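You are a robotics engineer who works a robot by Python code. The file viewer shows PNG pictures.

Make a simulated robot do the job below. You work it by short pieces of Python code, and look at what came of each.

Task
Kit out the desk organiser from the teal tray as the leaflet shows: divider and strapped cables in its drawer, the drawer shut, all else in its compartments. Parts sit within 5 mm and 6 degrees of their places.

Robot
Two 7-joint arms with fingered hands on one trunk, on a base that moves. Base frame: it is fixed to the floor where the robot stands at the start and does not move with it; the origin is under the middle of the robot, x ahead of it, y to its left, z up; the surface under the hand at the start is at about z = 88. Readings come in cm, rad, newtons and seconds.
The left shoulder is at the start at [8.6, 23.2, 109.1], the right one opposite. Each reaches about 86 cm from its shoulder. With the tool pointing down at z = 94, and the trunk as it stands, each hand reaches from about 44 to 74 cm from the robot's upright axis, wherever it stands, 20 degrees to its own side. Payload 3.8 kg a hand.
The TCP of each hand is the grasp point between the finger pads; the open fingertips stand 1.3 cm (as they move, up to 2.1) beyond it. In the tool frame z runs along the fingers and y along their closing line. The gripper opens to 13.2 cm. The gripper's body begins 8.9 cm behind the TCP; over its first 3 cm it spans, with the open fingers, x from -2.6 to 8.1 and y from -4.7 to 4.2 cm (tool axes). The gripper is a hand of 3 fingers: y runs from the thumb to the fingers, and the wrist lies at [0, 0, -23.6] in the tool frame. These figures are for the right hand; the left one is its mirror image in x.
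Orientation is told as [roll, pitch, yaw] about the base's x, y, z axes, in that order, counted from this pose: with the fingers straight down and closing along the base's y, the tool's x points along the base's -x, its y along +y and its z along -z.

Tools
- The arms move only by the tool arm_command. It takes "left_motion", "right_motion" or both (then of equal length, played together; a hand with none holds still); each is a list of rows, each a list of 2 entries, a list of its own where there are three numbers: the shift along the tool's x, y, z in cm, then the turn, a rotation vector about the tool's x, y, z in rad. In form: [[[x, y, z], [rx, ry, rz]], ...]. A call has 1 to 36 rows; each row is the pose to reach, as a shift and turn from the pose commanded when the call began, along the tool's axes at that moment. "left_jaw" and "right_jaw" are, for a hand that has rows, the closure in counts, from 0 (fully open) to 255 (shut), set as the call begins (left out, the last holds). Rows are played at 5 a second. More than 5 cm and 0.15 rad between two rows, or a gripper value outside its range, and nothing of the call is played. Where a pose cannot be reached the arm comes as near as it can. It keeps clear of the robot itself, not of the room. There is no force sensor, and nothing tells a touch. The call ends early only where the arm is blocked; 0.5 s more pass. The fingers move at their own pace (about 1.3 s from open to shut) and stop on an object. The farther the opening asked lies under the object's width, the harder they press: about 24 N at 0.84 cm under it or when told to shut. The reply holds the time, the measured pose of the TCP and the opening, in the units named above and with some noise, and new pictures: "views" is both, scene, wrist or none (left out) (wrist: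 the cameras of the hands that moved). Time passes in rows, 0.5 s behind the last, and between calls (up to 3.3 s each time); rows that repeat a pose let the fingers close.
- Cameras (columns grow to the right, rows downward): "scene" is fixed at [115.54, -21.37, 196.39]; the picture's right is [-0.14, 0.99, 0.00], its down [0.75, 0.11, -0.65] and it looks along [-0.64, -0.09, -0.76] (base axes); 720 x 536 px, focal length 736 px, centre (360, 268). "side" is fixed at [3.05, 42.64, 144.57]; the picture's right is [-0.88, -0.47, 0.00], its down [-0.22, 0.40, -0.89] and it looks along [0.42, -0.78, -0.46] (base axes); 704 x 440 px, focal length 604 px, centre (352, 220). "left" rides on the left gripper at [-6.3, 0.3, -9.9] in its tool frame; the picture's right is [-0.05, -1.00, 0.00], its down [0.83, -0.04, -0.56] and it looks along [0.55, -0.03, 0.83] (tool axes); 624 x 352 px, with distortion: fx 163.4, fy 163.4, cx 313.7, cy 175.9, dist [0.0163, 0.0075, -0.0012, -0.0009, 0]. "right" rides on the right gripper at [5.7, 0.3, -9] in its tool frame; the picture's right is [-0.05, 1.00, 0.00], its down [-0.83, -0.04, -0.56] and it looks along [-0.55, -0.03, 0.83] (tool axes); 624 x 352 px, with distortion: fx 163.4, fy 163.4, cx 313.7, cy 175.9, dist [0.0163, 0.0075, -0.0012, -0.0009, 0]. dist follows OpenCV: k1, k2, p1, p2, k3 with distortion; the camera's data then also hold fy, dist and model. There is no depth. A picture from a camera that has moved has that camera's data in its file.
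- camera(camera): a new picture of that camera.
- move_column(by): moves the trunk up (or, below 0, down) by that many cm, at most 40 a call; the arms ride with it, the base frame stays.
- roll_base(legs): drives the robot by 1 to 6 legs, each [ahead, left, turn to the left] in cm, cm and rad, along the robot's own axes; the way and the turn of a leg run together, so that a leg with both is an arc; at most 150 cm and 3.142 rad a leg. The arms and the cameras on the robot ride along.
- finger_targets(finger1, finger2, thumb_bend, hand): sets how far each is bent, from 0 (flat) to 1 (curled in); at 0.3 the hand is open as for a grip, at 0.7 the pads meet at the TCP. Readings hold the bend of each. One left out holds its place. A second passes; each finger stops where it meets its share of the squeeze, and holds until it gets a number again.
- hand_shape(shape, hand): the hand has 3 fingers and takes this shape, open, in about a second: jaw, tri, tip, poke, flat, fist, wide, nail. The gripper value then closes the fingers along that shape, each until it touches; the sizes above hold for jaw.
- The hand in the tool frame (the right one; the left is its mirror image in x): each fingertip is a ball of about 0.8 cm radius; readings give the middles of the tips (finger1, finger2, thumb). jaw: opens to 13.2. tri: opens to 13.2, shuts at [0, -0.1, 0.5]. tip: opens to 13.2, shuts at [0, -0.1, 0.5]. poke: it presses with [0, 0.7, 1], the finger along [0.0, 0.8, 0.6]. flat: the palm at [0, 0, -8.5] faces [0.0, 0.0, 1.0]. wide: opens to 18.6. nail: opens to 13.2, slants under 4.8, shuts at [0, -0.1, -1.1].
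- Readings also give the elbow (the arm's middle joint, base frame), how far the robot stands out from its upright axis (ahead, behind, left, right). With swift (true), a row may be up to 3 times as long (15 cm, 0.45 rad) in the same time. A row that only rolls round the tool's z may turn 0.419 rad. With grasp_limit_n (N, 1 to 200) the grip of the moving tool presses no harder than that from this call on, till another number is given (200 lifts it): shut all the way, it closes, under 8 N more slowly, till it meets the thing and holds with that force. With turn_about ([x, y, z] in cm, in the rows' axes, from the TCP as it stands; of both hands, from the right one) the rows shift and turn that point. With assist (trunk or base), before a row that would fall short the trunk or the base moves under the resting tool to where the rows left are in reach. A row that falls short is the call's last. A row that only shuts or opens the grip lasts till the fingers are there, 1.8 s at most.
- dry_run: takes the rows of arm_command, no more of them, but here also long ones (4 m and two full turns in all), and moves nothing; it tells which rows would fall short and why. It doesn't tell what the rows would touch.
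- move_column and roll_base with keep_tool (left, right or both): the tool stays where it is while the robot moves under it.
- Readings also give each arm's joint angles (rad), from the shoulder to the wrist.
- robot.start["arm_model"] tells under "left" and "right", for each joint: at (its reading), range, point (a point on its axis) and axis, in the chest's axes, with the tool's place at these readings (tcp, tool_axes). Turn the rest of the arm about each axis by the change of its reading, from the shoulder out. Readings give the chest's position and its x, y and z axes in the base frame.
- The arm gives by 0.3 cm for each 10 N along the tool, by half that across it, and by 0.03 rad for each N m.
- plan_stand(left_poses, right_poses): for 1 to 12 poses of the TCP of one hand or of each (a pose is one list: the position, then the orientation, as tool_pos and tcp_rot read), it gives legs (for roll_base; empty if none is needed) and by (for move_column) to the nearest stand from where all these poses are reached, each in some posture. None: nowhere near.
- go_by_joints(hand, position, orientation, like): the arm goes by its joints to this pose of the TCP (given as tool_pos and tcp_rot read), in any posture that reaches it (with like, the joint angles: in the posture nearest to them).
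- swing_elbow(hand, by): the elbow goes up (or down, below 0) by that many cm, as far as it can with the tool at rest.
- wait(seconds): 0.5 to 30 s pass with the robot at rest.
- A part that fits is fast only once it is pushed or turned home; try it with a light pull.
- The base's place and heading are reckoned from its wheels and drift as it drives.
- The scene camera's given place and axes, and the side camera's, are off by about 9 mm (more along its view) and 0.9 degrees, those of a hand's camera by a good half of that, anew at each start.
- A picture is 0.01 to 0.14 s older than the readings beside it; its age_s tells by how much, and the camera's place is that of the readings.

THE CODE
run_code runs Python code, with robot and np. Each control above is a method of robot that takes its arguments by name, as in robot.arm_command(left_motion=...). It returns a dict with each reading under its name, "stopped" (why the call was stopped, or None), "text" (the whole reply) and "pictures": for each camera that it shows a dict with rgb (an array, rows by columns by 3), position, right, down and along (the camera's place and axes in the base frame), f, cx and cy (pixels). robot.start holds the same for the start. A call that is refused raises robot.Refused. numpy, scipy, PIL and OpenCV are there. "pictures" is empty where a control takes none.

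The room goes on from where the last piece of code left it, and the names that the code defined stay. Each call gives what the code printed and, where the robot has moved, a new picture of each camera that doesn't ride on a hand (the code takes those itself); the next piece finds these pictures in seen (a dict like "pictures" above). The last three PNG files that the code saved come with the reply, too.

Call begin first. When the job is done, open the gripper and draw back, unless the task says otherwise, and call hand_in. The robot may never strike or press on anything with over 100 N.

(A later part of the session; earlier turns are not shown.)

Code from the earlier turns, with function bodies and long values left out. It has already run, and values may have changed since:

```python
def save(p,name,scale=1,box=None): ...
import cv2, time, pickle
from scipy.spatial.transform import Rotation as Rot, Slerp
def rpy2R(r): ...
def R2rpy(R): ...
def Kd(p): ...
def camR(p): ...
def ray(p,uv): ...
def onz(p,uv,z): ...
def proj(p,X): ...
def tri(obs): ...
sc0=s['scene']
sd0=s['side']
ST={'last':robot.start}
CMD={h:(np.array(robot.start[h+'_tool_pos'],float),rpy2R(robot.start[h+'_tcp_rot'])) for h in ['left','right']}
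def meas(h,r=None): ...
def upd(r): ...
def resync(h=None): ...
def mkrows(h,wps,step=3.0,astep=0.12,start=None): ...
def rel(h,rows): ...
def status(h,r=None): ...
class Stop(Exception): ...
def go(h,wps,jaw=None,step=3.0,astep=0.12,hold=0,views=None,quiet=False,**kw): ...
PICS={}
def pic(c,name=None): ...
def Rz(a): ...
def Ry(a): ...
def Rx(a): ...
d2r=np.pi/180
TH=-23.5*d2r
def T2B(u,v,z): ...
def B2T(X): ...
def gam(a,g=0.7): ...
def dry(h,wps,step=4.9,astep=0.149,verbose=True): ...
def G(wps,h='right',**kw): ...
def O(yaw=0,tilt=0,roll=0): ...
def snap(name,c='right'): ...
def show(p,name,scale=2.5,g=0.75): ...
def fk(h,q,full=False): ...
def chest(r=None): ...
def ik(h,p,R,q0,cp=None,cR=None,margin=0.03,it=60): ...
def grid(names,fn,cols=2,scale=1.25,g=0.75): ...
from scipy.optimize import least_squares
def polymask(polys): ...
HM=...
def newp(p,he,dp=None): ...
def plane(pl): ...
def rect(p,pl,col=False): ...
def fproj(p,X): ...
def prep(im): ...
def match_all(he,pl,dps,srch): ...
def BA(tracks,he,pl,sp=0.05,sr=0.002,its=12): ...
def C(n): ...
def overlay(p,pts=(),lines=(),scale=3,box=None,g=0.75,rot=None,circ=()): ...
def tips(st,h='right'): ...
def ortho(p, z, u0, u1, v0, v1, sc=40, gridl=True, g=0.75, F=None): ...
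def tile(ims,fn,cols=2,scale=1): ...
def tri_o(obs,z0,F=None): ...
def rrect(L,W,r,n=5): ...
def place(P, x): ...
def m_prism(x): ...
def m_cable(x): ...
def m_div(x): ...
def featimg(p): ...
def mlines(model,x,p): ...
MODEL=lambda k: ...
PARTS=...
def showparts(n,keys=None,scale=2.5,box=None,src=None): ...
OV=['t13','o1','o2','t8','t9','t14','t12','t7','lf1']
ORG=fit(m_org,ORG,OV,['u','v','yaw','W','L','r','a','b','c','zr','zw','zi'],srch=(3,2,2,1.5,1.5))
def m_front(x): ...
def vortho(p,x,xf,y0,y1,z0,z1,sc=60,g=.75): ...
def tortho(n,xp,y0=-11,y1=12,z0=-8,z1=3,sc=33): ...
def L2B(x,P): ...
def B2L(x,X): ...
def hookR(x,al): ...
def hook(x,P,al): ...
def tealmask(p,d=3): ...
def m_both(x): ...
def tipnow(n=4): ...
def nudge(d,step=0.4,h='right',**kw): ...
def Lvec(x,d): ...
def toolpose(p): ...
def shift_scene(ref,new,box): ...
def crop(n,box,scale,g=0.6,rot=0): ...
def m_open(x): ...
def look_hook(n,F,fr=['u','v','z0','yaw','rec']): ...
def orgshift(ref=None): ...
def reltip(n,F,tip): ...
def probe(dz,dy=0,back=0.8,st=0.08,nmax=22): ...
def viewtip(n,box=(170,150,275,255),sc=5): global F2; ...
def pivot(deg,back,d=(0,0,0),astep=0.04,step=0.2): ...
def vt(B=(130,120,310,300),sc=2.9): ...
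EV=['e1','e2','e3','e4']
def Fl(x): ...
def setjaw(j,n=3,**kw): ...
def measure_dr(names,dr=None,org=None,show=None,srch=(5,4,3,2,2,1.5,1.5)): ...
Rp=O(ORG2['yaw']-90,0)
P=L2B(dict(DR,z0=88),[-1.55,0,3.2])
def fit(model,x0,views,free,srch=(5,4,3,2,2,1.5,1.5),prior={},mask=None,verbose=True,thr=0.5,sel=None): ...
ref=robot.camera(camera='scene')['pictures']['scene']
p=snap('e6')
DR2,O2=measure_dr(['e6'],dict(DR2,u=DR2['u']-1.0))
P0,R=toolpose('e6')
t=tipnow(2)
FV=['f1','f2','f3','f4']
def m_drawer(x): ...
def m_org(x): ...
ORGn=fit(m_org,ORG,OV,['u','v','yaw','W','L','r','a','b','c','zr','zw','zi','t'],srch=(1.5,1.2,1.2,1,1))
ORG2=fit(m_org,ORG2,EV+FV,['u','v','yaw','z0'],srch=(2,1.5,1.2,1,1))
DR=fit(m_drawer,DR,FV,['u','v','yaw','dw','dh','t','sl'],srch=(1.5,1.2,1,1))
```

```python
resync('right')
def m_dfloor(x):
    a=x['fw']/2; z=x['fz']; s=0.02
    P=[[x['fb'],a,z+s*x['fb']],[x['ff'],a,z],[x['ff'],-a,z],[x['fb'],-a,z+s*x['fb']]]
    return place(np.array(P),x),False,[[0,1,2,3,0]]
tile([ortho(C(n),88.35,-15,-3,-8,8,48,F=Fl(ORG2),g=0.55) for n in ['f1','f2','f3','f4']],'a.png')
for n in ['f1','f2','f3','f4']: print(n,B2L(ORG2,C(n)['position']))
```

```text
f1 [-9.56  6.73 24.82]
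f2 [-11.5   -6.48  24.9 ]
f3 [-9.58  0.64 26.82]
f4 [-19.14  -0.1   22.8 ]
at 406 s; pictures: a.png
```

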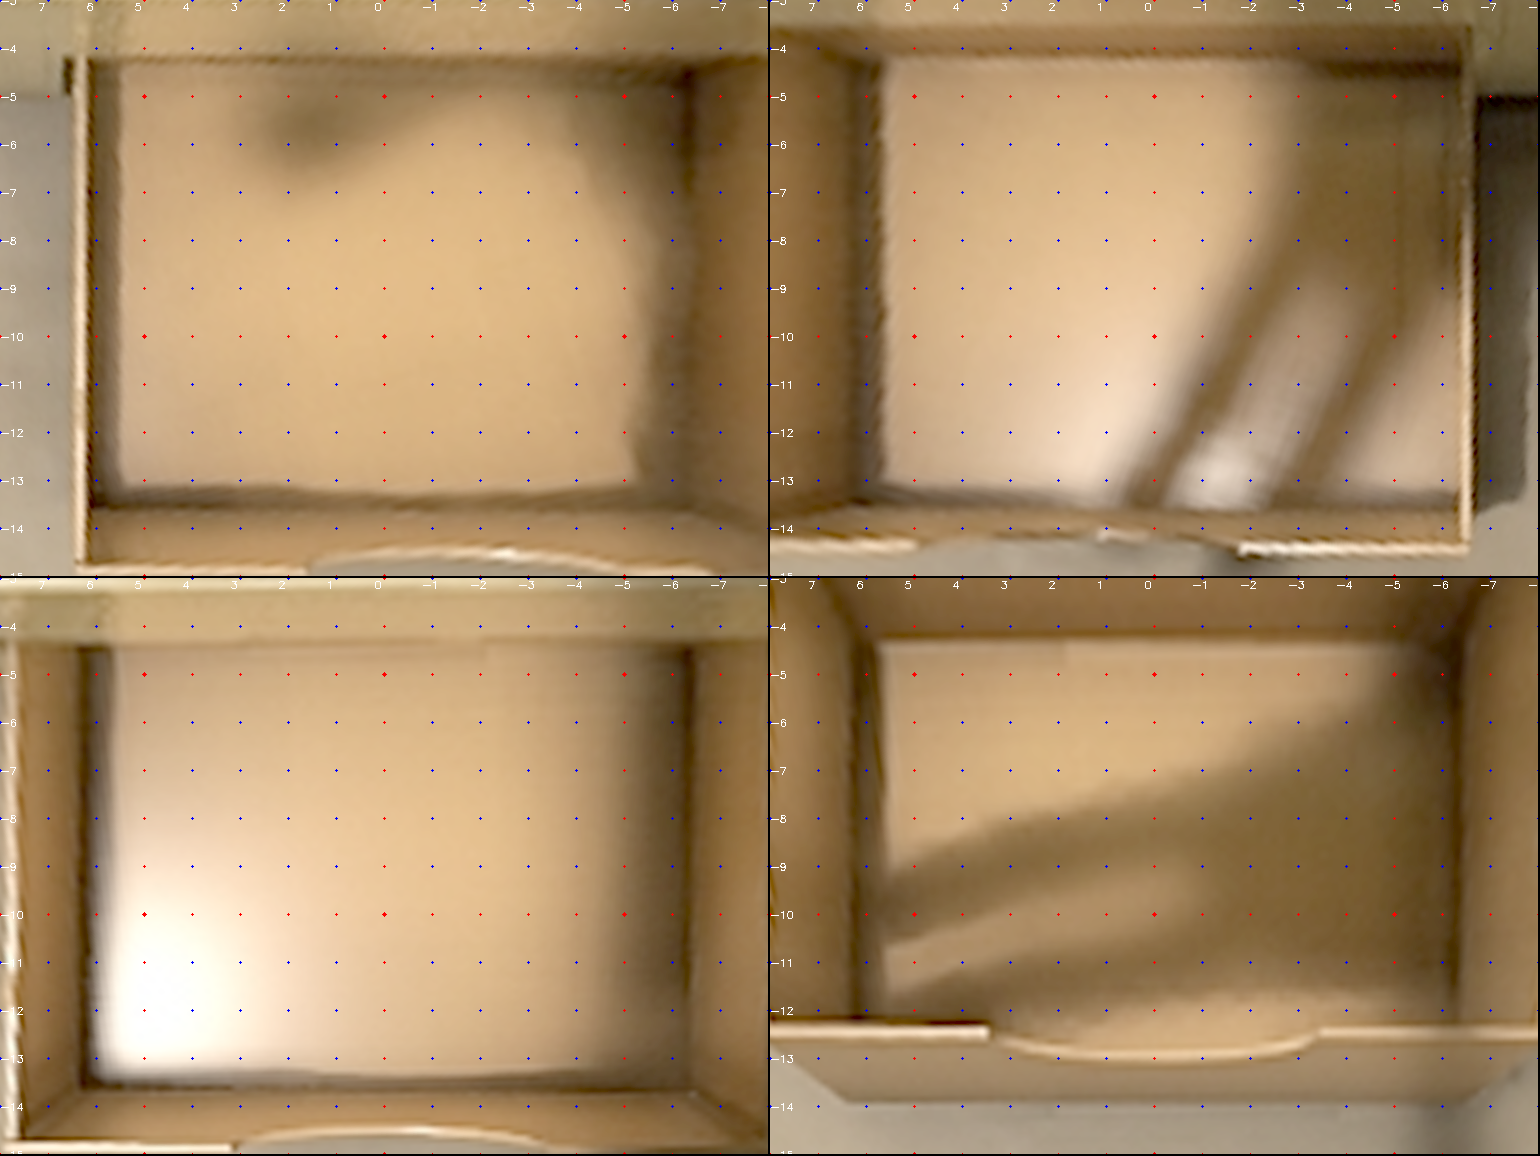

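```python
Rp=O(ORG2['yaw']-90,0)
P=L2B(ORG2,[-13.95-1.35,0,3.3])
G([(P+[0,0,9],Rp)],jaw=170); resync('right')
G([(P+[0,0,4],Rp),(P,Rp,0.8)])
SIDE0=robot.camera(camera='side')['pictures']['side']
def drshift(ref):
    s1=robot.camera(camera='side')['pictures']['side']
    return shift_scene(ref,s1,(502,272,530,296))
print('px per cm',proj(SIDE0,L2B(ORG2,[-14.95,6.5,1]))-proj(SIDE0,L2B(ORG2,[-13.95,6.5,1])))
g1=proj(SIDE0,L2B(ORG2,[-14.95,6.5,1]))-proj(SIDE0,L2B(ORG2,[-13.95,6.5,1]))
for i in range(16):
    nudge(Lvec(ORG2,[-0.1,0,0]),0.1); sh=drshift(SIDE0); d=sh@g1/(g1@g1); print(i,sh,round(float(d),2))
    if d>0.42: break
nudge(Lvec(ORG2,[0.8,0,0]),0.3); nudge([0,0,9],1.5); print(drshift(SIDE0)@g1/(g1@g1),orgshift(ref))
setjaw(0)
def stand(u,v,hd,t):
    Rb=Rz(TH+hd*d2r); pos=np.array([-1.3,0,118.3])*(1-t)+t*np.array([4.13,0,107.4]); pit=(7.6+19.2*t)*d2r
    return T2B(u,v,0)+Rb@pos,Rb@Ry(pit)
tests=[('drawer',(38,-41,93),0),('drawerhi',(38,-41,104),0),('div',(42,-11,92),0),('or',(41.5,1.4,92),56),('pu',(49,5,92),78),('red',(67.2,-6.4,92),87),('red-',(67.2,-6.4,92),-93),('redhi',(67.2,-6.4,101),87),('blue',(68,-14,92),-14),('bluehi',(68,-14,101),-14)]
for st in [(0,2,0,0),(0,2,0,1),(2,4,0,1),(2,4,0,0.6),(0,0,15,1),(0,0,15,0.5)]:
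    cp,cR=stand(*st); line=''
    for n,pp,yw in tests:
        q,ok=ik('right',T2B(*pp),O(yw),[1.3,1.2,-1,1.5,1.7,-1.6,-1-yw*d2r],cp,cR); line+=f' {n}:'+(f'{q[3]:.1f}/{q[1]:.1f}/{q[5]:.1f}' if ok else 'NO')
    print(st,line)
```

```text
right t=409.5 pos [ 13.85 -50.43 100.2 ] err [ 0.15 -0.12 -0.09] rot_err [0.002, -0.001, 0.005] w 4.38 q [1.593, 1.319, -1.401, 1.566, 1.766, -1.491, 0.607] elb [-16.05, -52.45, 125.53] stopped None
right t=411.4 pos [ 13.81 -50.3   91.4 ] err [0.11 0.01 0.11] rot_err [0.0, -0.002, -0.003] w 4.38 q [1.466, 1.269, -1.466, 1.573, 1.686, -1.311, 0.635] elb [-14.97, -52.83, 122.42] stopped None
px per cm [4.82 2.72]
0 [0.08 0.08] 0.02
1 [0.25 0.24] 0.06
2 [0.4  0.42] 0.1
3 [0.34 0.56] 0.1
4 [0.35 0.65] 0.11
5 [0.31 0.75] 0.12
6 [0.56 0.95] 0.17
7 [1.14 1.07] 0.27
8 [1.99 1.57] 0.45
0.3545572963493768 [ 0.02  0.03 -0.01 -0.02]
(0, 2, 0, 0)  drawer:1.9/1.7/-1.3 drawerhi:1.9/1.7/-1.6 div:1.9/0.9/-1.6 or:1.7/0.6/-1.6 pu:1.3/0.4/-1.6 red:NO red-:NO redhi:NO blue:NO bluehi:NO
(0, 2, 0, 1)  drawer:2.1/2.1/-1.4 drawerhi:1.9/2.0/-1.8 div:2.1/1.1/-1.8 or:1.9/0.7/-1.8 pu:1.5/0.6/-1.8 red:0.6/0.5/-1.8 red-:0.6/0.5/-1.8 redhi:NO blue:0.7/0.7/-1.8 bluehi:0.4/0.6/-1.9
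(2, 4, 0, 1)  drawer:2.1/2.2/-1.3 drawerhi:1.9/2.2/-1.7 div:2.2/1.1/-1.8 or:2.0/0.7/-1.8 pu:1.7/0.6/-1.8 red:0.9/0.6/-1.8 red-:0.9/0.6/-1.8 redhi:0.7/0.6/-1.9 blue:0.9/0.8/-1.8 bluehi:0.8/0.7/-1.9
(2, 4, 0, 0.6)  drawer:2.1/2.0/-1.3 drawerhi:1.9/2.0/-1.6 div:2.1/1.1/-1.7 or:2.0/0.7/-1.7 pu:1.6/0.6/-1.7 red:0.7/0.5/-1.7 red-:0.7/0.5/-1.7 redhi:0.6/0.5/-1.8 blue:0.8/0.6/-1.7 bluehi:0.6/0.6/-1.8
(0, 0, 15, 1)  drawer:2.2/2.5/-1.3 drawerhi:2.1/2.5/-1.7 div:2.3/1.4/-1.7 or:2.1/1.0/-1.8 pu:1.8/0.9/-1.8 red:1.2/1.0/-1.8 red-:1.2/1.0/-1.8 redhi:1.0/0.9/-2.0 blue:1.2/1.1/-1.8 bluehi:1.1/1.1/-2.0
(0, 0, 15, 0.5)  drawer:2.2/2.4/-1.0 drawerhi:2.1/2.5/-1.4 div:2.3/1.3/-1.6 or:2.0/0.9/-1.7 pu:1.7/0.8/-1.7 red:1.0/0.8/-1.7 red-:1.0/0.8/-1.7 redhi:0.9/0.8/-1.8 blue:1.0/1.0/-1.7 bluehi:1.0/1.0/-1.8
at 421 s; pictures: scene, side
```

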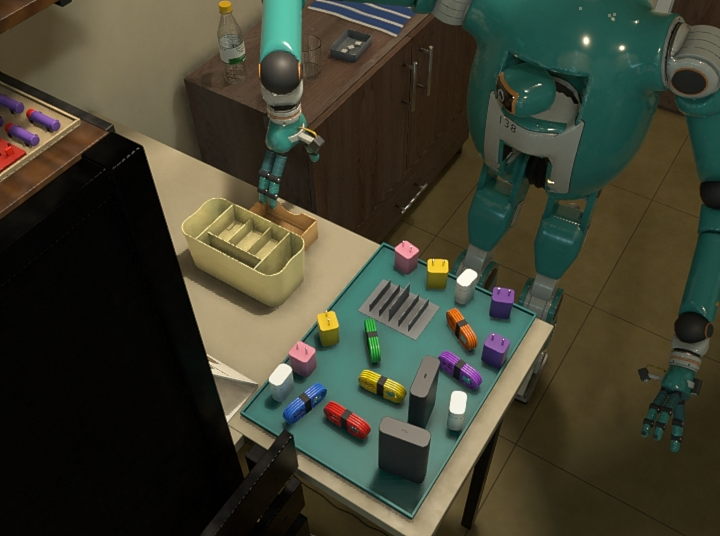

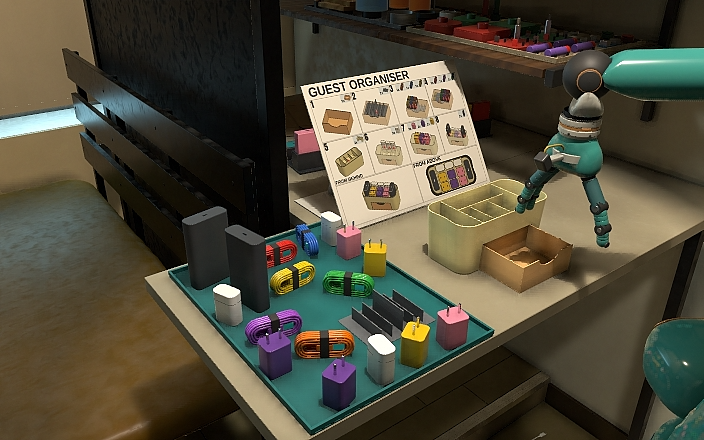

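```python
print('foot toe at start',B2T(onz(sc0,[(512,440),(542,440)],2)))
print('table leg',B2T(onz(sc0,[(466,528)],0)),B2T(onz(sc0,[(490,445)],80)))
print('toe now',B2T(onz(seen['scene'],[(520,400)],2)), 'base',B2T(list(ST['last']['robot x, y, heading'][:2])+[0]),ST['last']['robot x, y, heading'])
print('leg in e6',B2T(onz(C('e6'),[(623-(60+1080/3),351-(60+800/3))],0)))
G([(T2B(32,-38,111),O(0,0))])
save(seen['scene'],'a.png',3,(400,200,720,536))
```

```text
foot toe at start [[ 5.64 11.36  2.  ]
 [ 1.1  18.76  2.  ]]
table leg [[35.   11.25  0.  ]] [[52.17 14.57 80.  ]]
toe now [[-7.81  8.02  2.  ]] base [-16.45  -6.14   0.  ] [-17.53, 0.93, -0.415]
leg in e6 [[-15.03 -15.56   0.  ]]
right t=423.9 pos [ 14.25 -47.52 110.85] err [ 0.06  0.09 -0.15] rot_err [-0.006, -0.009, 0.004] w 13.1 q [1.74, 1.302, -1.262, 1.543, 1.827, -1.735, -0.93] elb [-15.02, -51.28, 128.54] stopped None
at 424 s; pictures: scene, side, a.png
```

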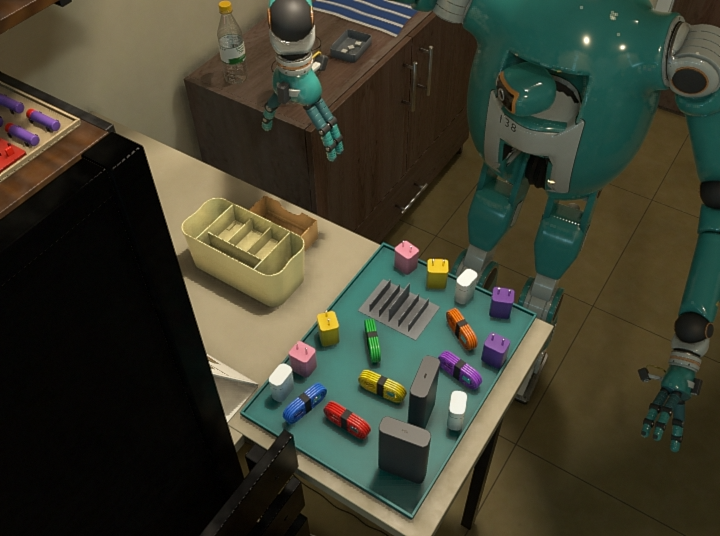

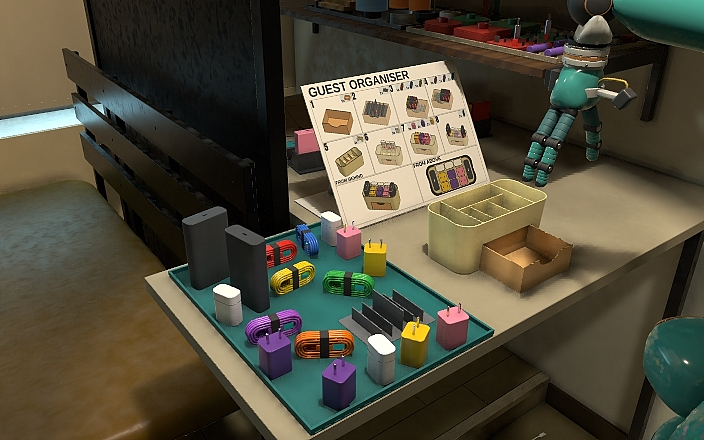

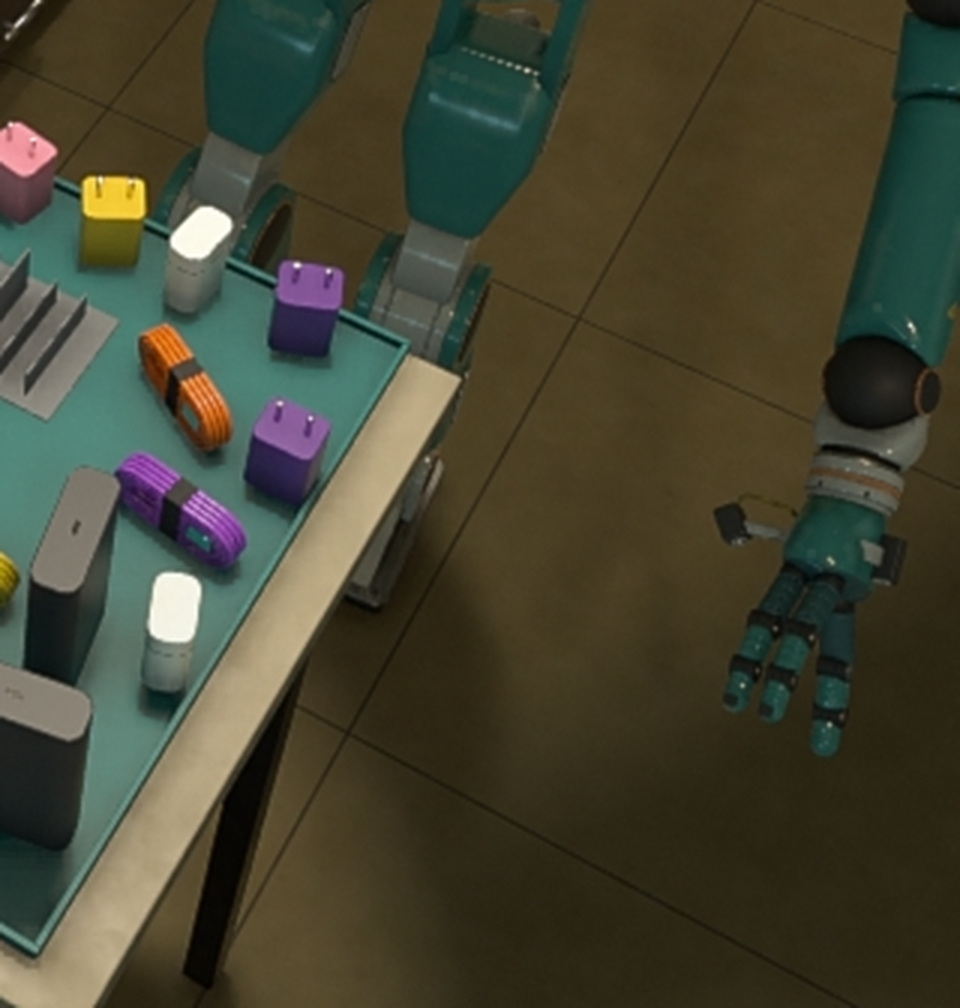

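```python
r=upd(robot.roll_base(legs=[[18.3,9.3,0],[0,0,0.07]])); resync(); print(r['stopped'],r['robot x, y, heading'],B2T(list(r['robot x, y, heading'][:2])+[0]),r['stands out'],B2T(r['right_tool_pos']))
r=upd(robot.move_column(by=-6)); resync(); print(r['stopped'],r['chest position'],r['trunk travel left (down, up)'],r['stands out'],B2T(r['right_tool_pos']),r['left_tool_pos'])
views=[('g1',(44,-40,104),O(0,-5)),('g2',(40,-40,103),O(-70,0)),('g3',(40,-40,103),O(60,0)),('g4',(45,-11,104),O(0,-8)),('g5',(48,-8,105),O(-80,0)),('g6',(57,-10,104),O(30,0))]
for n,pp,R in views:
    if dry('right',[(T2B(*pp),R)]):
        go('right',[(T2B(*pp),R)]); snap(n)
grid([v[0] for v in views],'a.png')
```

```text
None [3.2, 2.14, -0.343] [2.08 3.24 0.  ] [53.5, 28.0, 51.8, 53.9] [ 52.78 -24.98 110.93]
None [5.54, 1.41, 112.1] [-41.9, 6.2] [53.5, 28.0, 51.9, 56.0] [ 52.57 -24.85 105.16] [57.67, 33.03, 55.44]
right t=429.2 pos [ 24.29 -54.26 103.92] err [-0.11 -0.03 -0.08] rot_err [0.003, -0.003, -0.002] w 13.1 q [1.37, 1.89, -0.789, 1.787, 1.944, -1.784, -1.131] elb [-3.14, -52.97, 122.33] stopped None
right t=432.4 pos [ 20.87 -52.76 102.82] err [ 0.14 -0.13 -0.18] rot_err [0.003, -0.001, -0.0] w 13.1 q [1.363, 2.135, -0.88, 2.002, 2.028, -1.55, 0.054] elb [-8.81, -50.22, 125.73] stopped None
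right t=437.0 pos [ 20.71 -52.71 102.66] err [-0.02 -0.08 -0.34] rot_err [0.0, -0.0, -0.0] w 13.1 q [1.511, 2.114, -1.002, 2.005, 1.997, -1.587, -2.197] elb [-9.27, -50.32, 124.83] stopped None
right t=439.9 pos [ 36.9  -28.14 103.61] err [ 0.02 -0.11 -0.39] rot_err [0.002, 0.002, -0.006] w 13.1 q [1.892, 1.183, -1.059, 1.895, 1.981, -1.824, -0.278] elb [18.59, -49.02, 119.89] stopped None
right t=443.2 pos [ 40.88 -26.56 105.08] err [ 0.05 -0.08  0.08] rot_err [-0.005, -0.003, -0.002] w 13.1 q [2.075, 1.141, -1.227, 1.862, 1.915, -1.709, 1.117] elb [19.8, -47.39, 123.51] stopped None
right t=447.2 pos [ 48.29 -32.06 103.8 ] err [ 0.01 -0.16 -0.2 ] rot_err [0.0, 0.005, 0.002] w 13.1 q [1.941, 1.021, -1.127, 1.501, 1.742, -1.81, -1.079] elb [22.87, -46.38, 119.96] stopped None
at 448 s; pictures: scene, side, a.png
```

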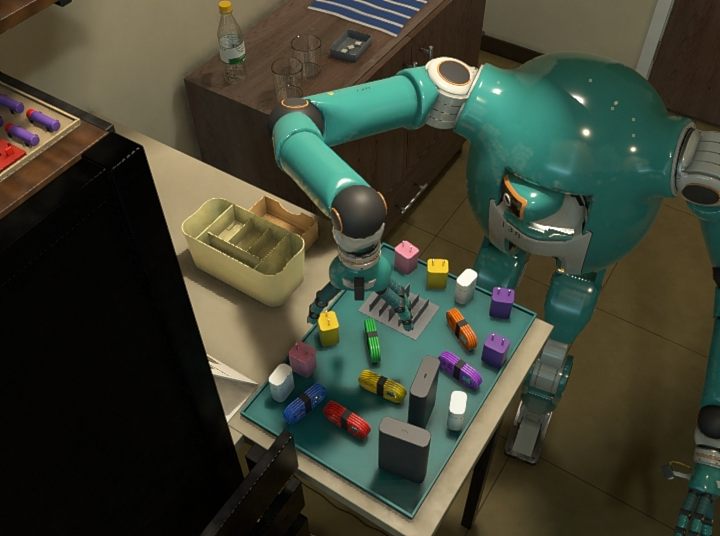

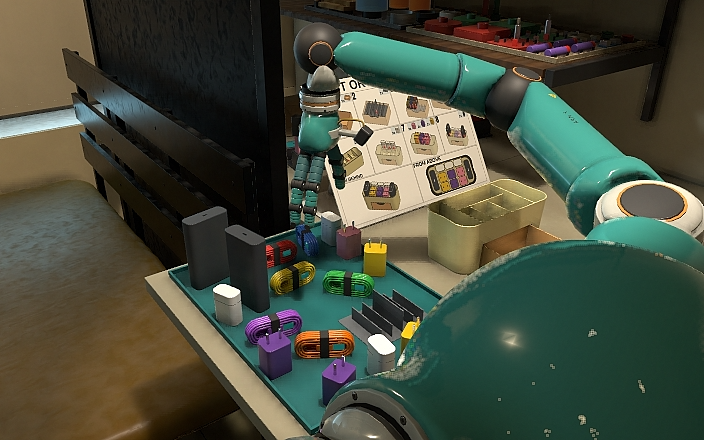

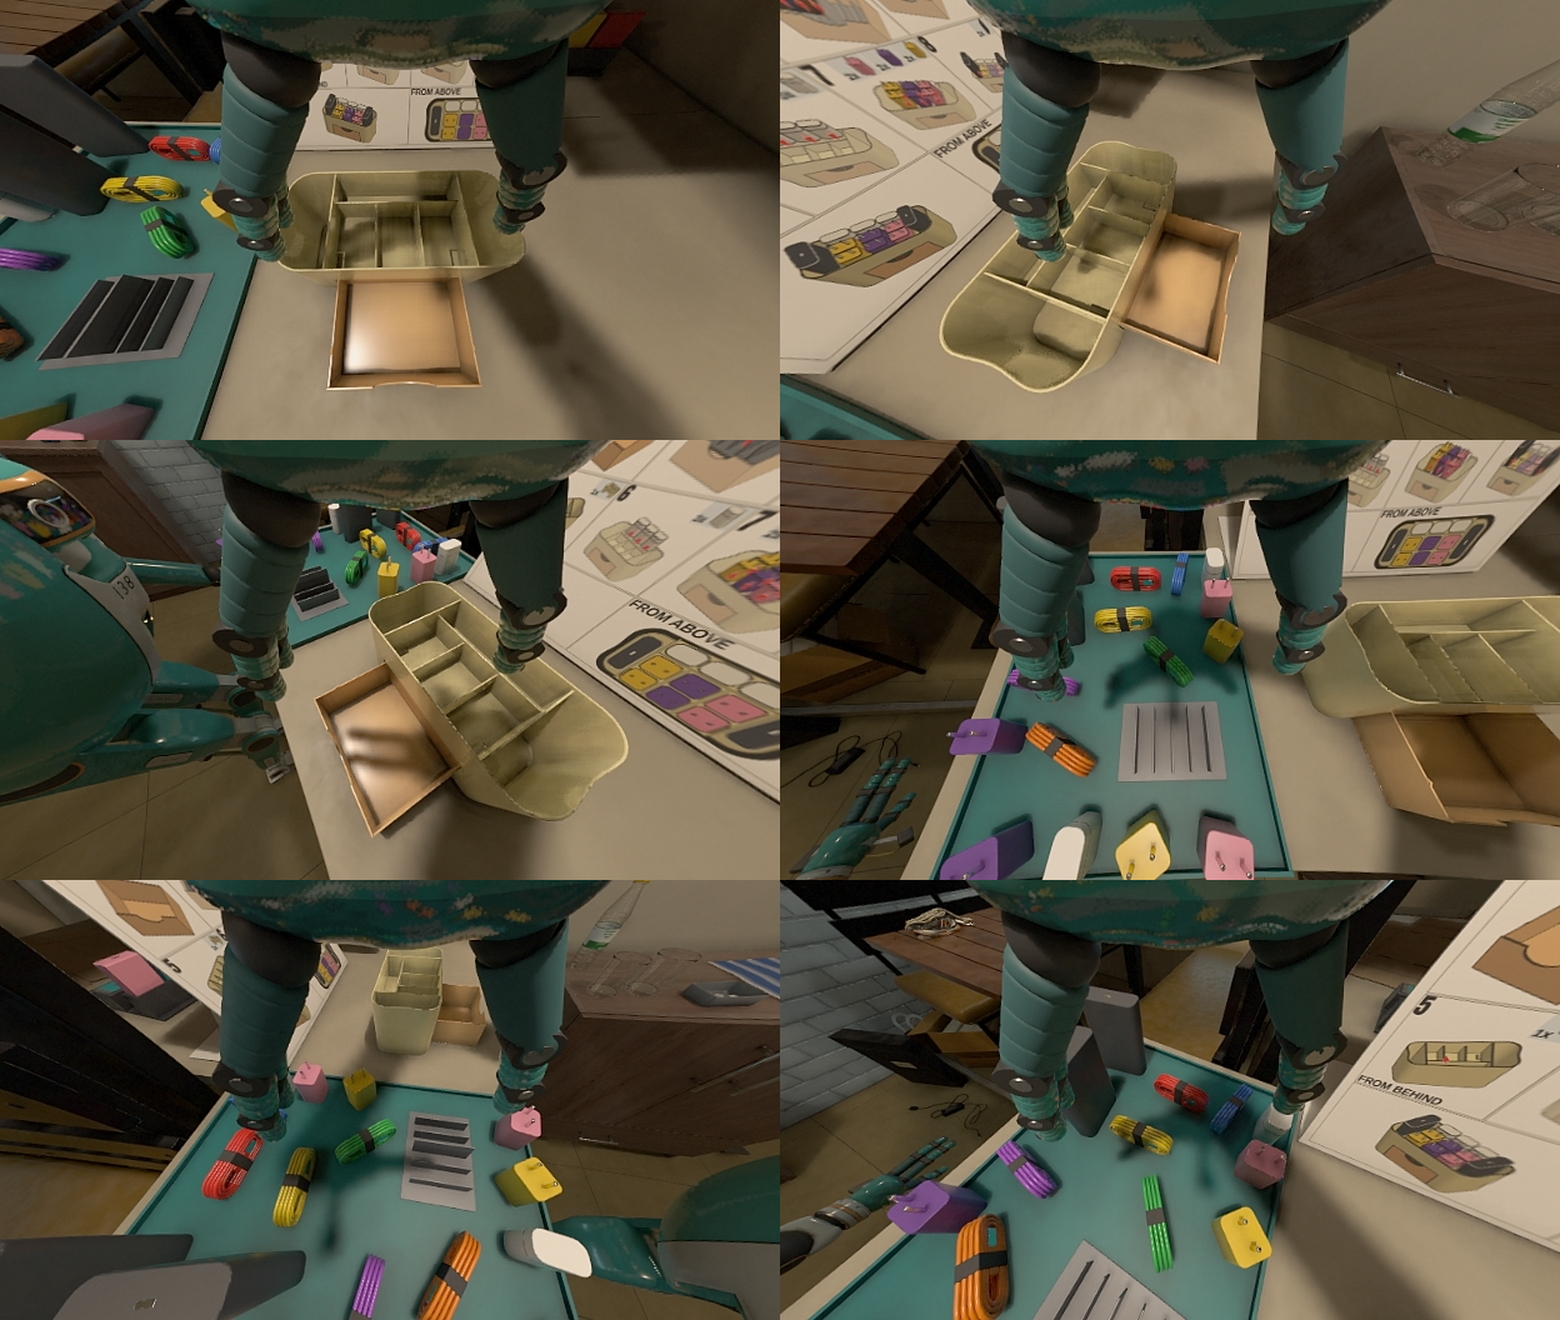

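```python
GV=['g1','g2','g3']; GT=['g4','g5','g6']
ORG3=fit(m_org,dict(ORG2,u=48.2,v=-40.9,t=0.1),GV,['u','v','yaw'],srch=(7,5,4,3,2,1.5,1.2,1))
ORG3=fit(m_org,ORG3,GV,['u','v','yaw','z0'],srch=(1.5,1.2,1))
X=B2T(L2B(ORG3,[-14.35,0,0]))
DR3=fit(m_drawer,dict(DR,u=X[0],v=X[1],yaw=ORG3['yaw'],t=0.22,dw=13.14,z0=ORG3['z0']),GV,['u','v','yaw'],srch=(4,3,2,1.5,1.2,1))
print('drawer outer front in org',B2L(ORG3,L2B(DR3,[0,0,5])),DR3['yaw']-ORG3['yaw'])
PARTS0={k:dict(x) for k,x in PARTS.items()}
A=[];Bn=[]
for k in ['div','c_orange','c_purple','c_green','c_yellow','c_red','c_blue','yellow2','pink2','yellow1','pink1','case1','case3']:
    x=fit(MODEL(k),PARTS0[k],GT,['u','v','yaw'],srch=(6,5,4,3,2,1.5,1.5),verbose=False)
    print(k,round(x['u']-PARTS0[k]['u'],2),round(x['v']-PARTS0[k]['v'],2),round(x['yaw']-PARTS0[k]['yaw'],1))
    A.append([PARTS0[k]['u'],PARTS0[k]['v']]);Bn.append([x['u'],x['v']])
def rigid(A,Bn):
    A=np.array(A);Bn=np.array(Bn)
    f=lambda x:(A@Rz(x[2])[:2,:2].T+x[:2]-Bn).ravel()
    r=least_squares(f,[0,0,0],loss='soft_l1',f_scale=0.05); print(r.x[:2],r.x[2]/d2r,np.abs(r.fun).max()); return r.x
def apply_rigid(x,t):
    p=Rz(t[2])[:2,:2]@[x['u'],x['v']]+t[:2]; return dict(x,u=p[0],v=p[1],yaw=x['yaw']+t[2]/d2r)
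t=rigid(A,Bn); PARTS={k:apply_rigid(x,t) for k,x in PARTS0.items()}
showparts('g4').save('a.png')
tile([ortho(C(n),88.35,-15.5,-3,-8,8,45,F=Fl(ORG3),g=0.55) for n in GV],'b.png')
```

```text
{'u': 48.14, 'v': -40.98, 'yaw': -2.19} n 3348 med 0.36 sd [0.   0.01 0.04]
{'u': 48.15, 'v': -40.98, 'yaw': -2.19, 'z0': 87.97} n 3334 med 0.36 sd [0.01 0.01 0.04 0.01]
{'u': 33.89, 'v': -40.64, 'yaw': -2.07} n 797 med 0.28 sd [0.01 0.01 0.09]
drawer outer front in org [-14.26  -0.21   5.  ] 0.12296046092083035
div 0.0 -0.19 -0.5
c_orange 0.12 -0.14 -0.1
c_purple 0.1 -0.24 -0.4
c_green -0.07 -0.18 -1.4
c_yellow -0.0 -0.35 -0.4
c_red -0.08 -0.37 -0.9
c_blue -0.09 -0.2 0.8
yellow2 -0.05 -0.13 -0.5
pink2 -0.08 -0.25 -0.1
yellow1 -0.05 -0.01 0.3
pink1 -0.08 -0.07 -0.1
case1 0.07 -0.17 0.0
case3 -0.14 -0.29 -2.4
[0.04 0.15] -0.3983807177167283 0.11563776108168433
at 448 s; pictures: a.png, b.png
```

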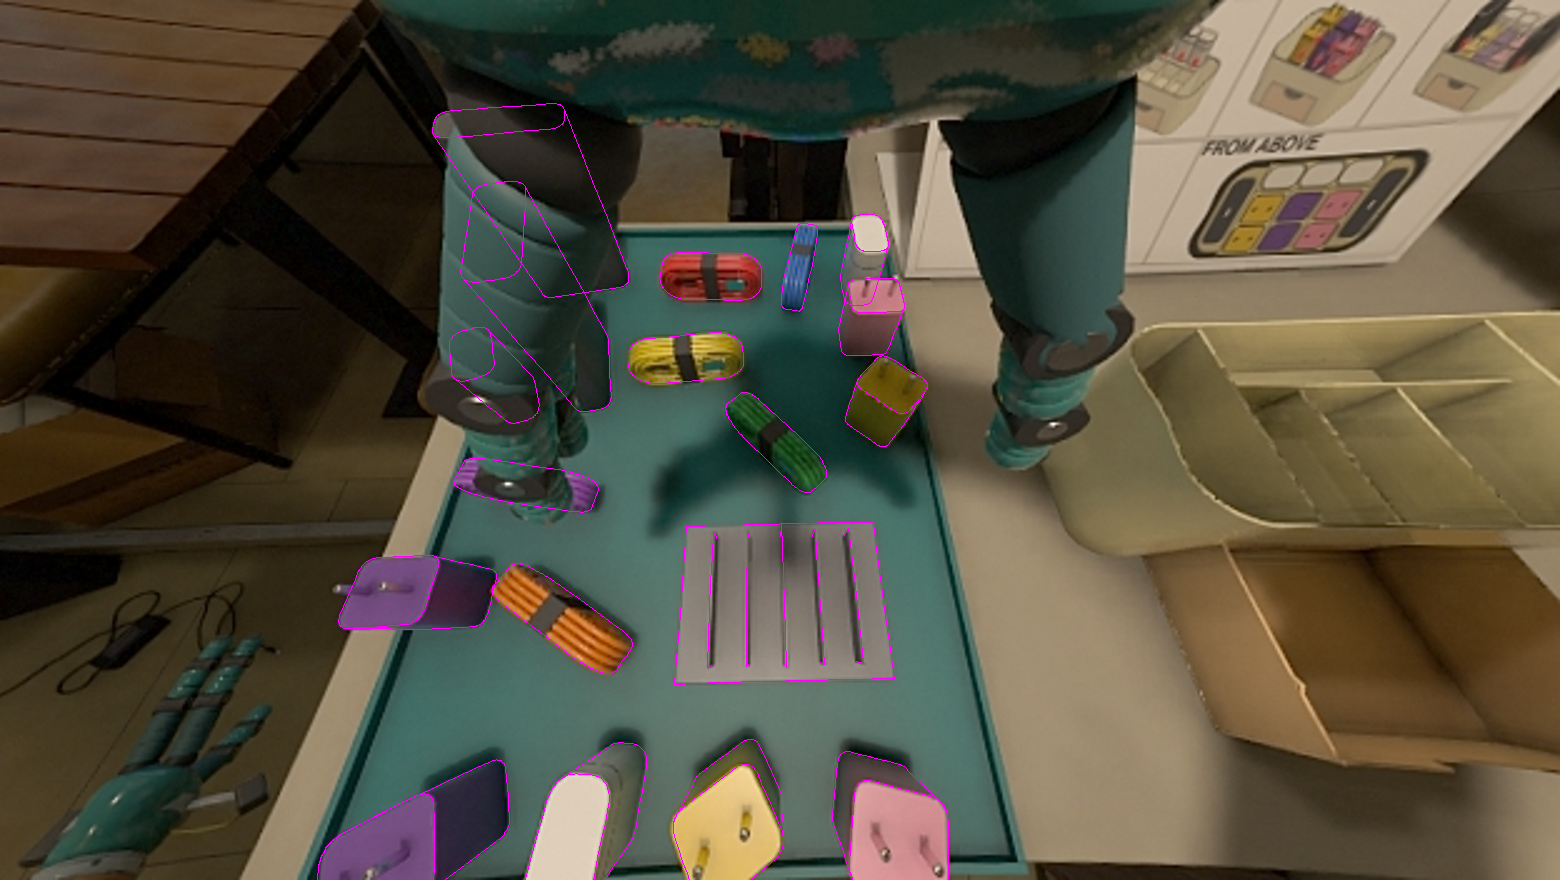

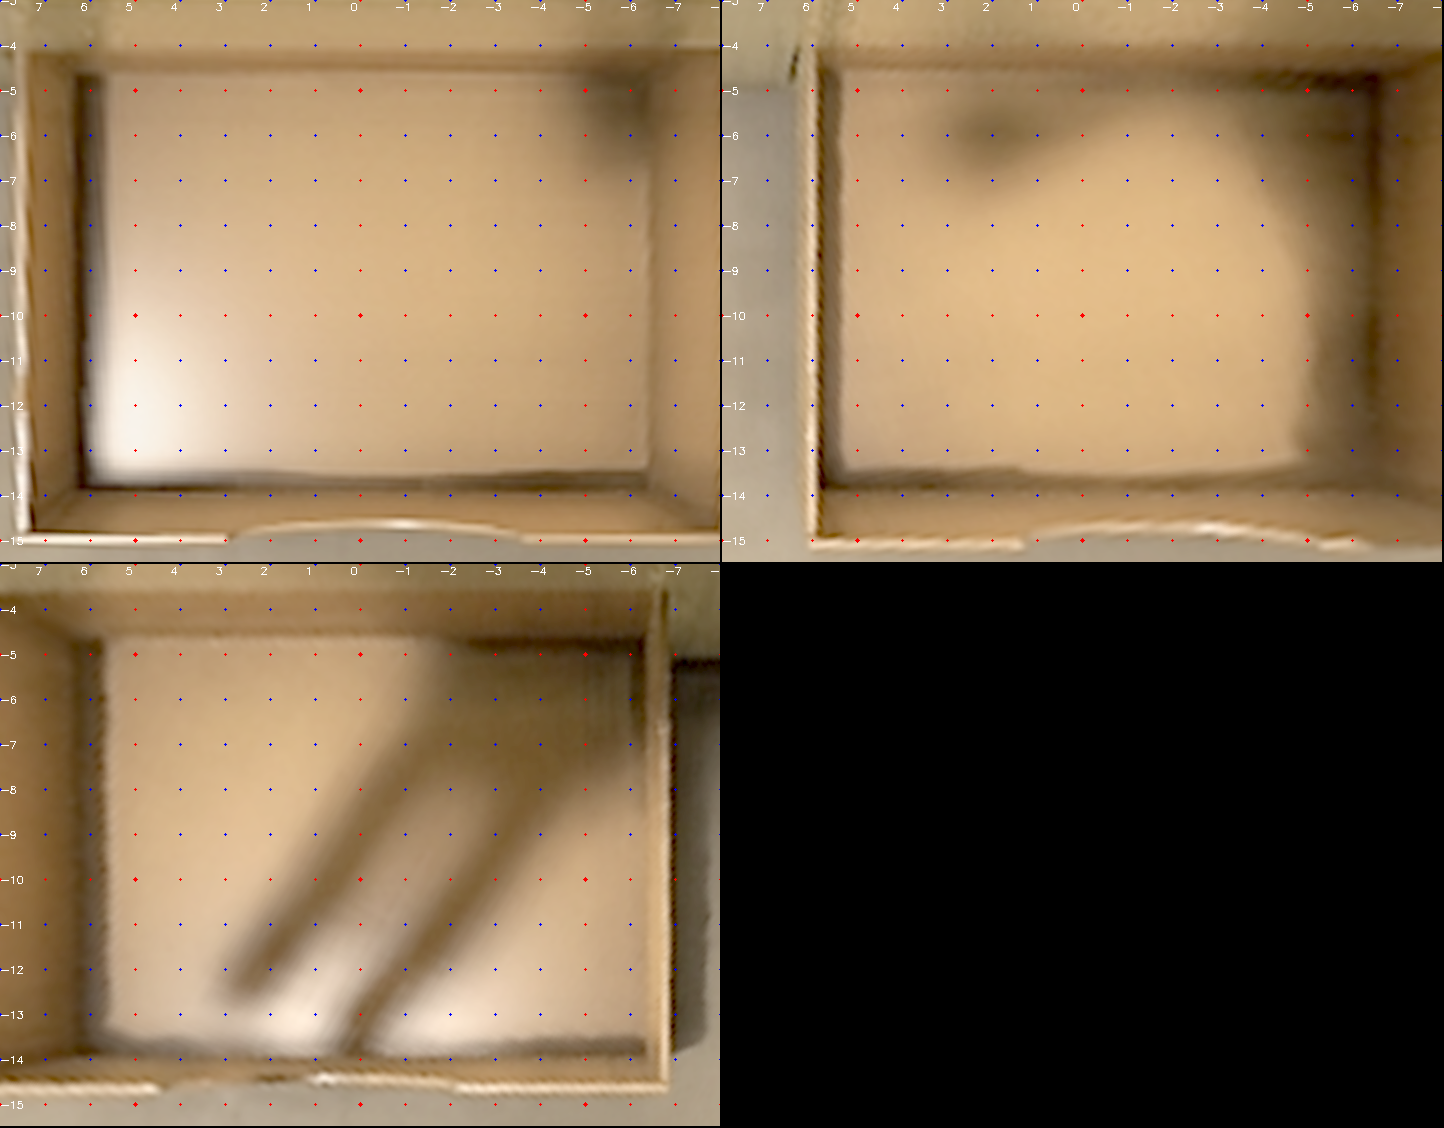

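```python
def hand_caps(w,tipsr=None):
    # capsules (a,b,r) in the tool frame for opening w
    yf=w/2+0.8; yt=w/2+0.9; caps=[]
    I=lambda y,ys,vs: np.array([np.interp(y,ys,[v[i] for v in vs]) for i in range(2)])
    ys=[0.77,1.6,2.5,7.45]
    PIP=I(yf,ys,[(4.2,-3.95),(4.5,-4.25),(5.15,-4.25),(6.1,-4.85)]); DIP=I(yf,ys,[(2.7,-1.0),(3.3,-1.15),(4.2,-1.05),(7.3,-1.7)])
    for x in (1.2,-1.2):
        p=[np.array([x,2.8,-9.8]),np.r_[x,PIP],np.r_[x,DIP],np.array([x,yf,0.5])]
        caps+=[(p[0],p[1],1.05),(p[1],p[2],0.9),(p[2],p[3],0.8)]
    ys=[0.9,2.6,7.5]
    PIP=I(yt,ys,[(-4.2,-4.2),(-4.85,-4.3),(-5.8,-4.6)]); DIP=I(yt,ys,[(-2.3,-1.3),(-3.5,-1.5),(-7.2,-1.75)])
    p=[np.array([0,-2.8,-9.8]),np.r_[0,PIP],np.r_[0,DIP],np.array([0,-yt,0.4])]
    caps+=[(p[0],p[1],1.15),(p[1],p[2],1.0),(p[2],p[3],0.9)]
    return caps
def hand_spheres(w,n=6):
    S=[]
    for a,b,r in hand_caps(w):
        for t in np.linspace(0,1,n): S.append(np.r_[a+(b-a)*t,r])
    return np.array(S)
PALM=polymask([[(355,0),(430,70),(640,140),(800,150),(930,135),(1145,80),(1240,0)]])
def handmask(p,extra=0.22):
    q=C(p); P0,R=toolpose(p); w=p['st']['right_gripper_width']; m=PALM.astype(np.uint8).copy()
    for s_ in hand_spheres(w,10):
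        X=P0+R@s_[:3]; v=X-q['position']; v/=np.linalg.norm(v); a=np.cross(v,[0.1,0.2,1]);a/=np.linalg.norm(a);b=np.cross(v,a)
        uv,z=fproj(q,np.array([X+(s_[3]+extra)*(a*np.cos(t)+b*np.sin(t)) for t in np.linspace(0,6.284,14)]))
        if z.min()>1: cv2.fillConvexPoly(m,np.round(np.clip(uv,-500,1500)).astype(np.int32),1)
    return m>0
def snapm(n):
    p=snap(n); p['mask']=handmask(p); return p
def w2j(w): return int(round(np.clip(253.5-w*19.2,0,255)))
def sd_part(k,x,X):
    P=B2L(x,X)
    if k.startswith('c_'):
        r=x['H']/2; d2=np.hypot(np.maximum(abs(P[:,0])-(x['L']/2-r),0),P[:,2]-r)-r; dz=abs(P[:,1])-x['W']/2
    else:
        r=x.get('r',0.01); q=np.abs(P[:,:2])-[x['L']/2-r,x['W']/2-r]
        d2=np.linalg.norm(np.maximum(q,0),axis=1)+np.minimum(q.max(1),0)-r; dz=abs(P[:,2]-x['H']/2)-x['H']/2
    d=np.hypot(np.maximum(d2,0),np.maximum(dz,0))+np.minimum(np.maximum(d2,dz),0)
    if k[:-1] in('pink','yellow','purple'):
        dp=np.sqrt((abs(P[:,0])-0.95)**2+P[:,1]**2+np.maximum(P[:,2]-(x['H']+1.6),0)**2)-0.22; d=np.minimum(d,dp)
    return d
def clearance(p,R,w,parts,skip=()):
    S=hand_spheres(w); X=S[:,:3]@R.T+p
    body=np.array([[0,0,-11.5,3.6],[0,2,-11.5,2.9],[0,-2,-11.5,2.9],[7,0.3,-10,2.0],[4,0.3,-11,1.5],[0,0,-17,3.5]])
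    X=np.vstack([X,body[:,:3]@R.T+p]); rr=np.r_[S[:,3],body[:,3]]
    out={k:round(float((sd_part(k,x,X)-rr).min()),2) for k,x in parts.items() if k not in skip}
    return {k:v for k,v in sorted(out.items(),key=lambda a:a[1])[:3]}
def fixcmd():
    p,R=meas('right')
    if np.linalg.norm(p-CMD['right'][0])>0.45 or Rot.from_matrix(R@CMD['right'][1].T).magnitude()>0.012: resync('right')
x=PARTS['div']; Rg=O(x['yaw'],0); Pg=L2B(x,[0,0,2.95+0.5])
print(clearance(Pg,Rg,1.6,PARTS,['div']))
G([(Pg+[0,0,10],Rg),(Pg+[0,0,3.0],Rg,1.5)],jaw=w2j(1.7))
p=snapm('v1'); x1=fit(m_div,x,['v1'],['u','v','yaw'],srch=(4,3,2,1.5,1.2))
P0,R=toolpose('v1'); print('tcp in part',B2L(x1,P0))
im=np.array(overlay(C('v1'),lines=mlines(m_div,x1,C('v1')),scale=2.5)); m=cv2.resize(p['mask'][::-1,::-1].astype(np.uint8),(1560,880))>0; im[m]=im[m]*0.7+[60,0,0]; save(im,'a.png')
```

```text
{'c_orange': 4.68, 'yellow1': 5.0, 'c_green': 5.17}
right t=450.4 pos [ 34.27 -26.95  94.98] err [ 0.15 -0.1  -0.11] rot_err [-0.004, 0.003, -0.0] w 1.68 q [1.798, 1.257, -1.173, 2.217, 1.752, -1.578, -0.093] elb [16.62, -50.8, 117.77] stopped None
{'u': 42.16, 'v': -11.28, 'yaw': -2.19} n 138 med 0.16 sd [0.01 0.02 0.23]
tcp in part [-0.04  0.22  6.24]
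at 451 s; pictures: scene, side, a.png
```

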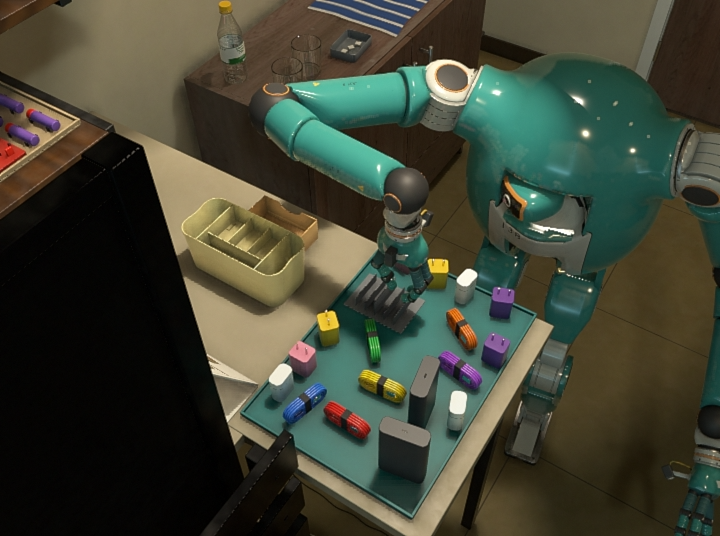

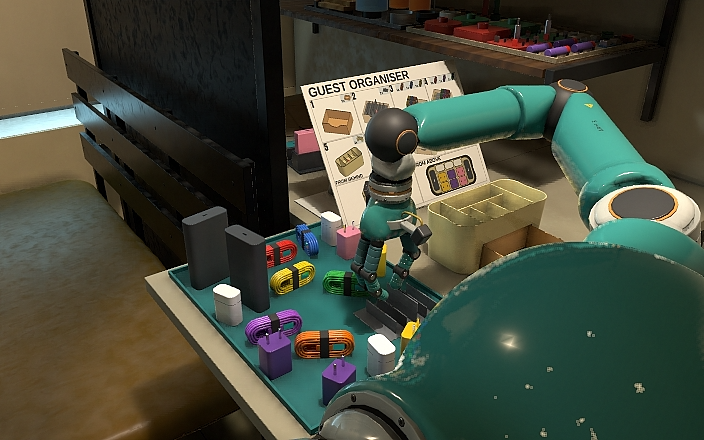

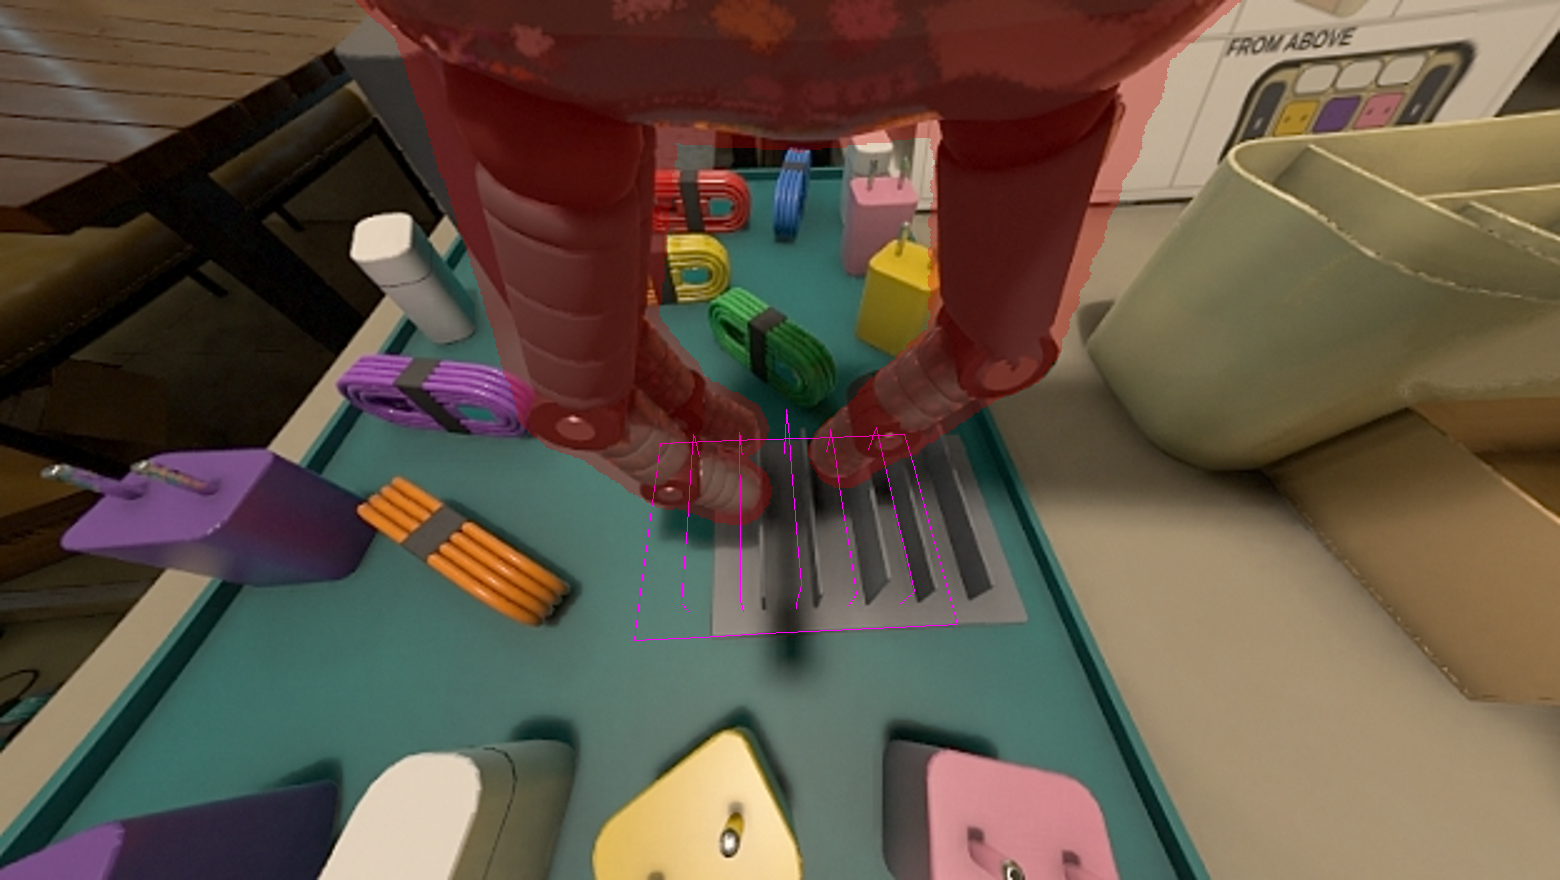

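```python
s1=pic('scene'); s2=pic('side')
tile([overlay(sc0,scale=5,box=(320,230,480,370),g=0.8),overlay(s1,scale=5,box=(320,230,480,370),g=0.8),overlay(sd0,scale=5,box=(310,230,470,370),g=0.8),overlay(s2,scale=5,box=(310,230,470,370),g=0.8)],'a.png')
showparts('v1').save('b.png')
print(status('right')); print(ST['last']['text'])
```

```text
right t=450.9 pos [ 34.28 -26.97  94.99] err [ 0.16 -0.12 -0.1 ] rot_err [-0.002, 0.002, -0.0] w 1.73 q [1.798, 1.257, -1.173, 2.217, 1.752, -1.578, -0.093] elb [16.67, -51.04, 117.82] stopped None
clock: 450.9
left_tool_pos: [57.51, 32.97, 55.25]
left_tcp_rot: [1.024, 0.442, -2.007]
left_gripper_width: 13.17
left_shape: jaw
left_bend: [0.3, 0.3, 0.3]
left_fingertips: [[-1.28, 7.36, 0.52], [1.2, 7.34, 0.44], [0.03, -7.54, 0.32]]
left_joint angles: [-0.012, 0.435, 0.08, 1.368, -0.052, 0.038, 0.044]
left_elbow: [12.53, 39.19, 83.04]
right_tool_pos: [34.28, -26.97, 94.99]
right_tcp_rot: [-0.003, 0.001, -0.443]
right_gripper_width: 1.73
right_shape: jaw
right_bend: [0.65, 0.65, 0.64]
right_fingertips: [[1.21, 1.56, 0.59], [-1.22, 1.67, 0.5], [-0.05, -1.72, 0.46]]
right_joint angles: [1.798, 1.257, -1.173, 2.217, 1.752, -1.578, -0.093]
right_elbow: [16.67, -51.04, 117.82]
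trunk travel left (down, up): [-41.9, 6.2]
robot x, y, heading: [3.2, 2.14, -0.343]
stands out: [46.0, 28.0, 51.8, 51.9]
chest position: [5.65, 1.38, 112.28]
chest axes: [[0.8798, -0.3143, -0.3566], [0.3364, 0.9417, 0.0], [0.3359, -0.12, 0.9342]]
at 451 s; pictures: a.png, b.png
```

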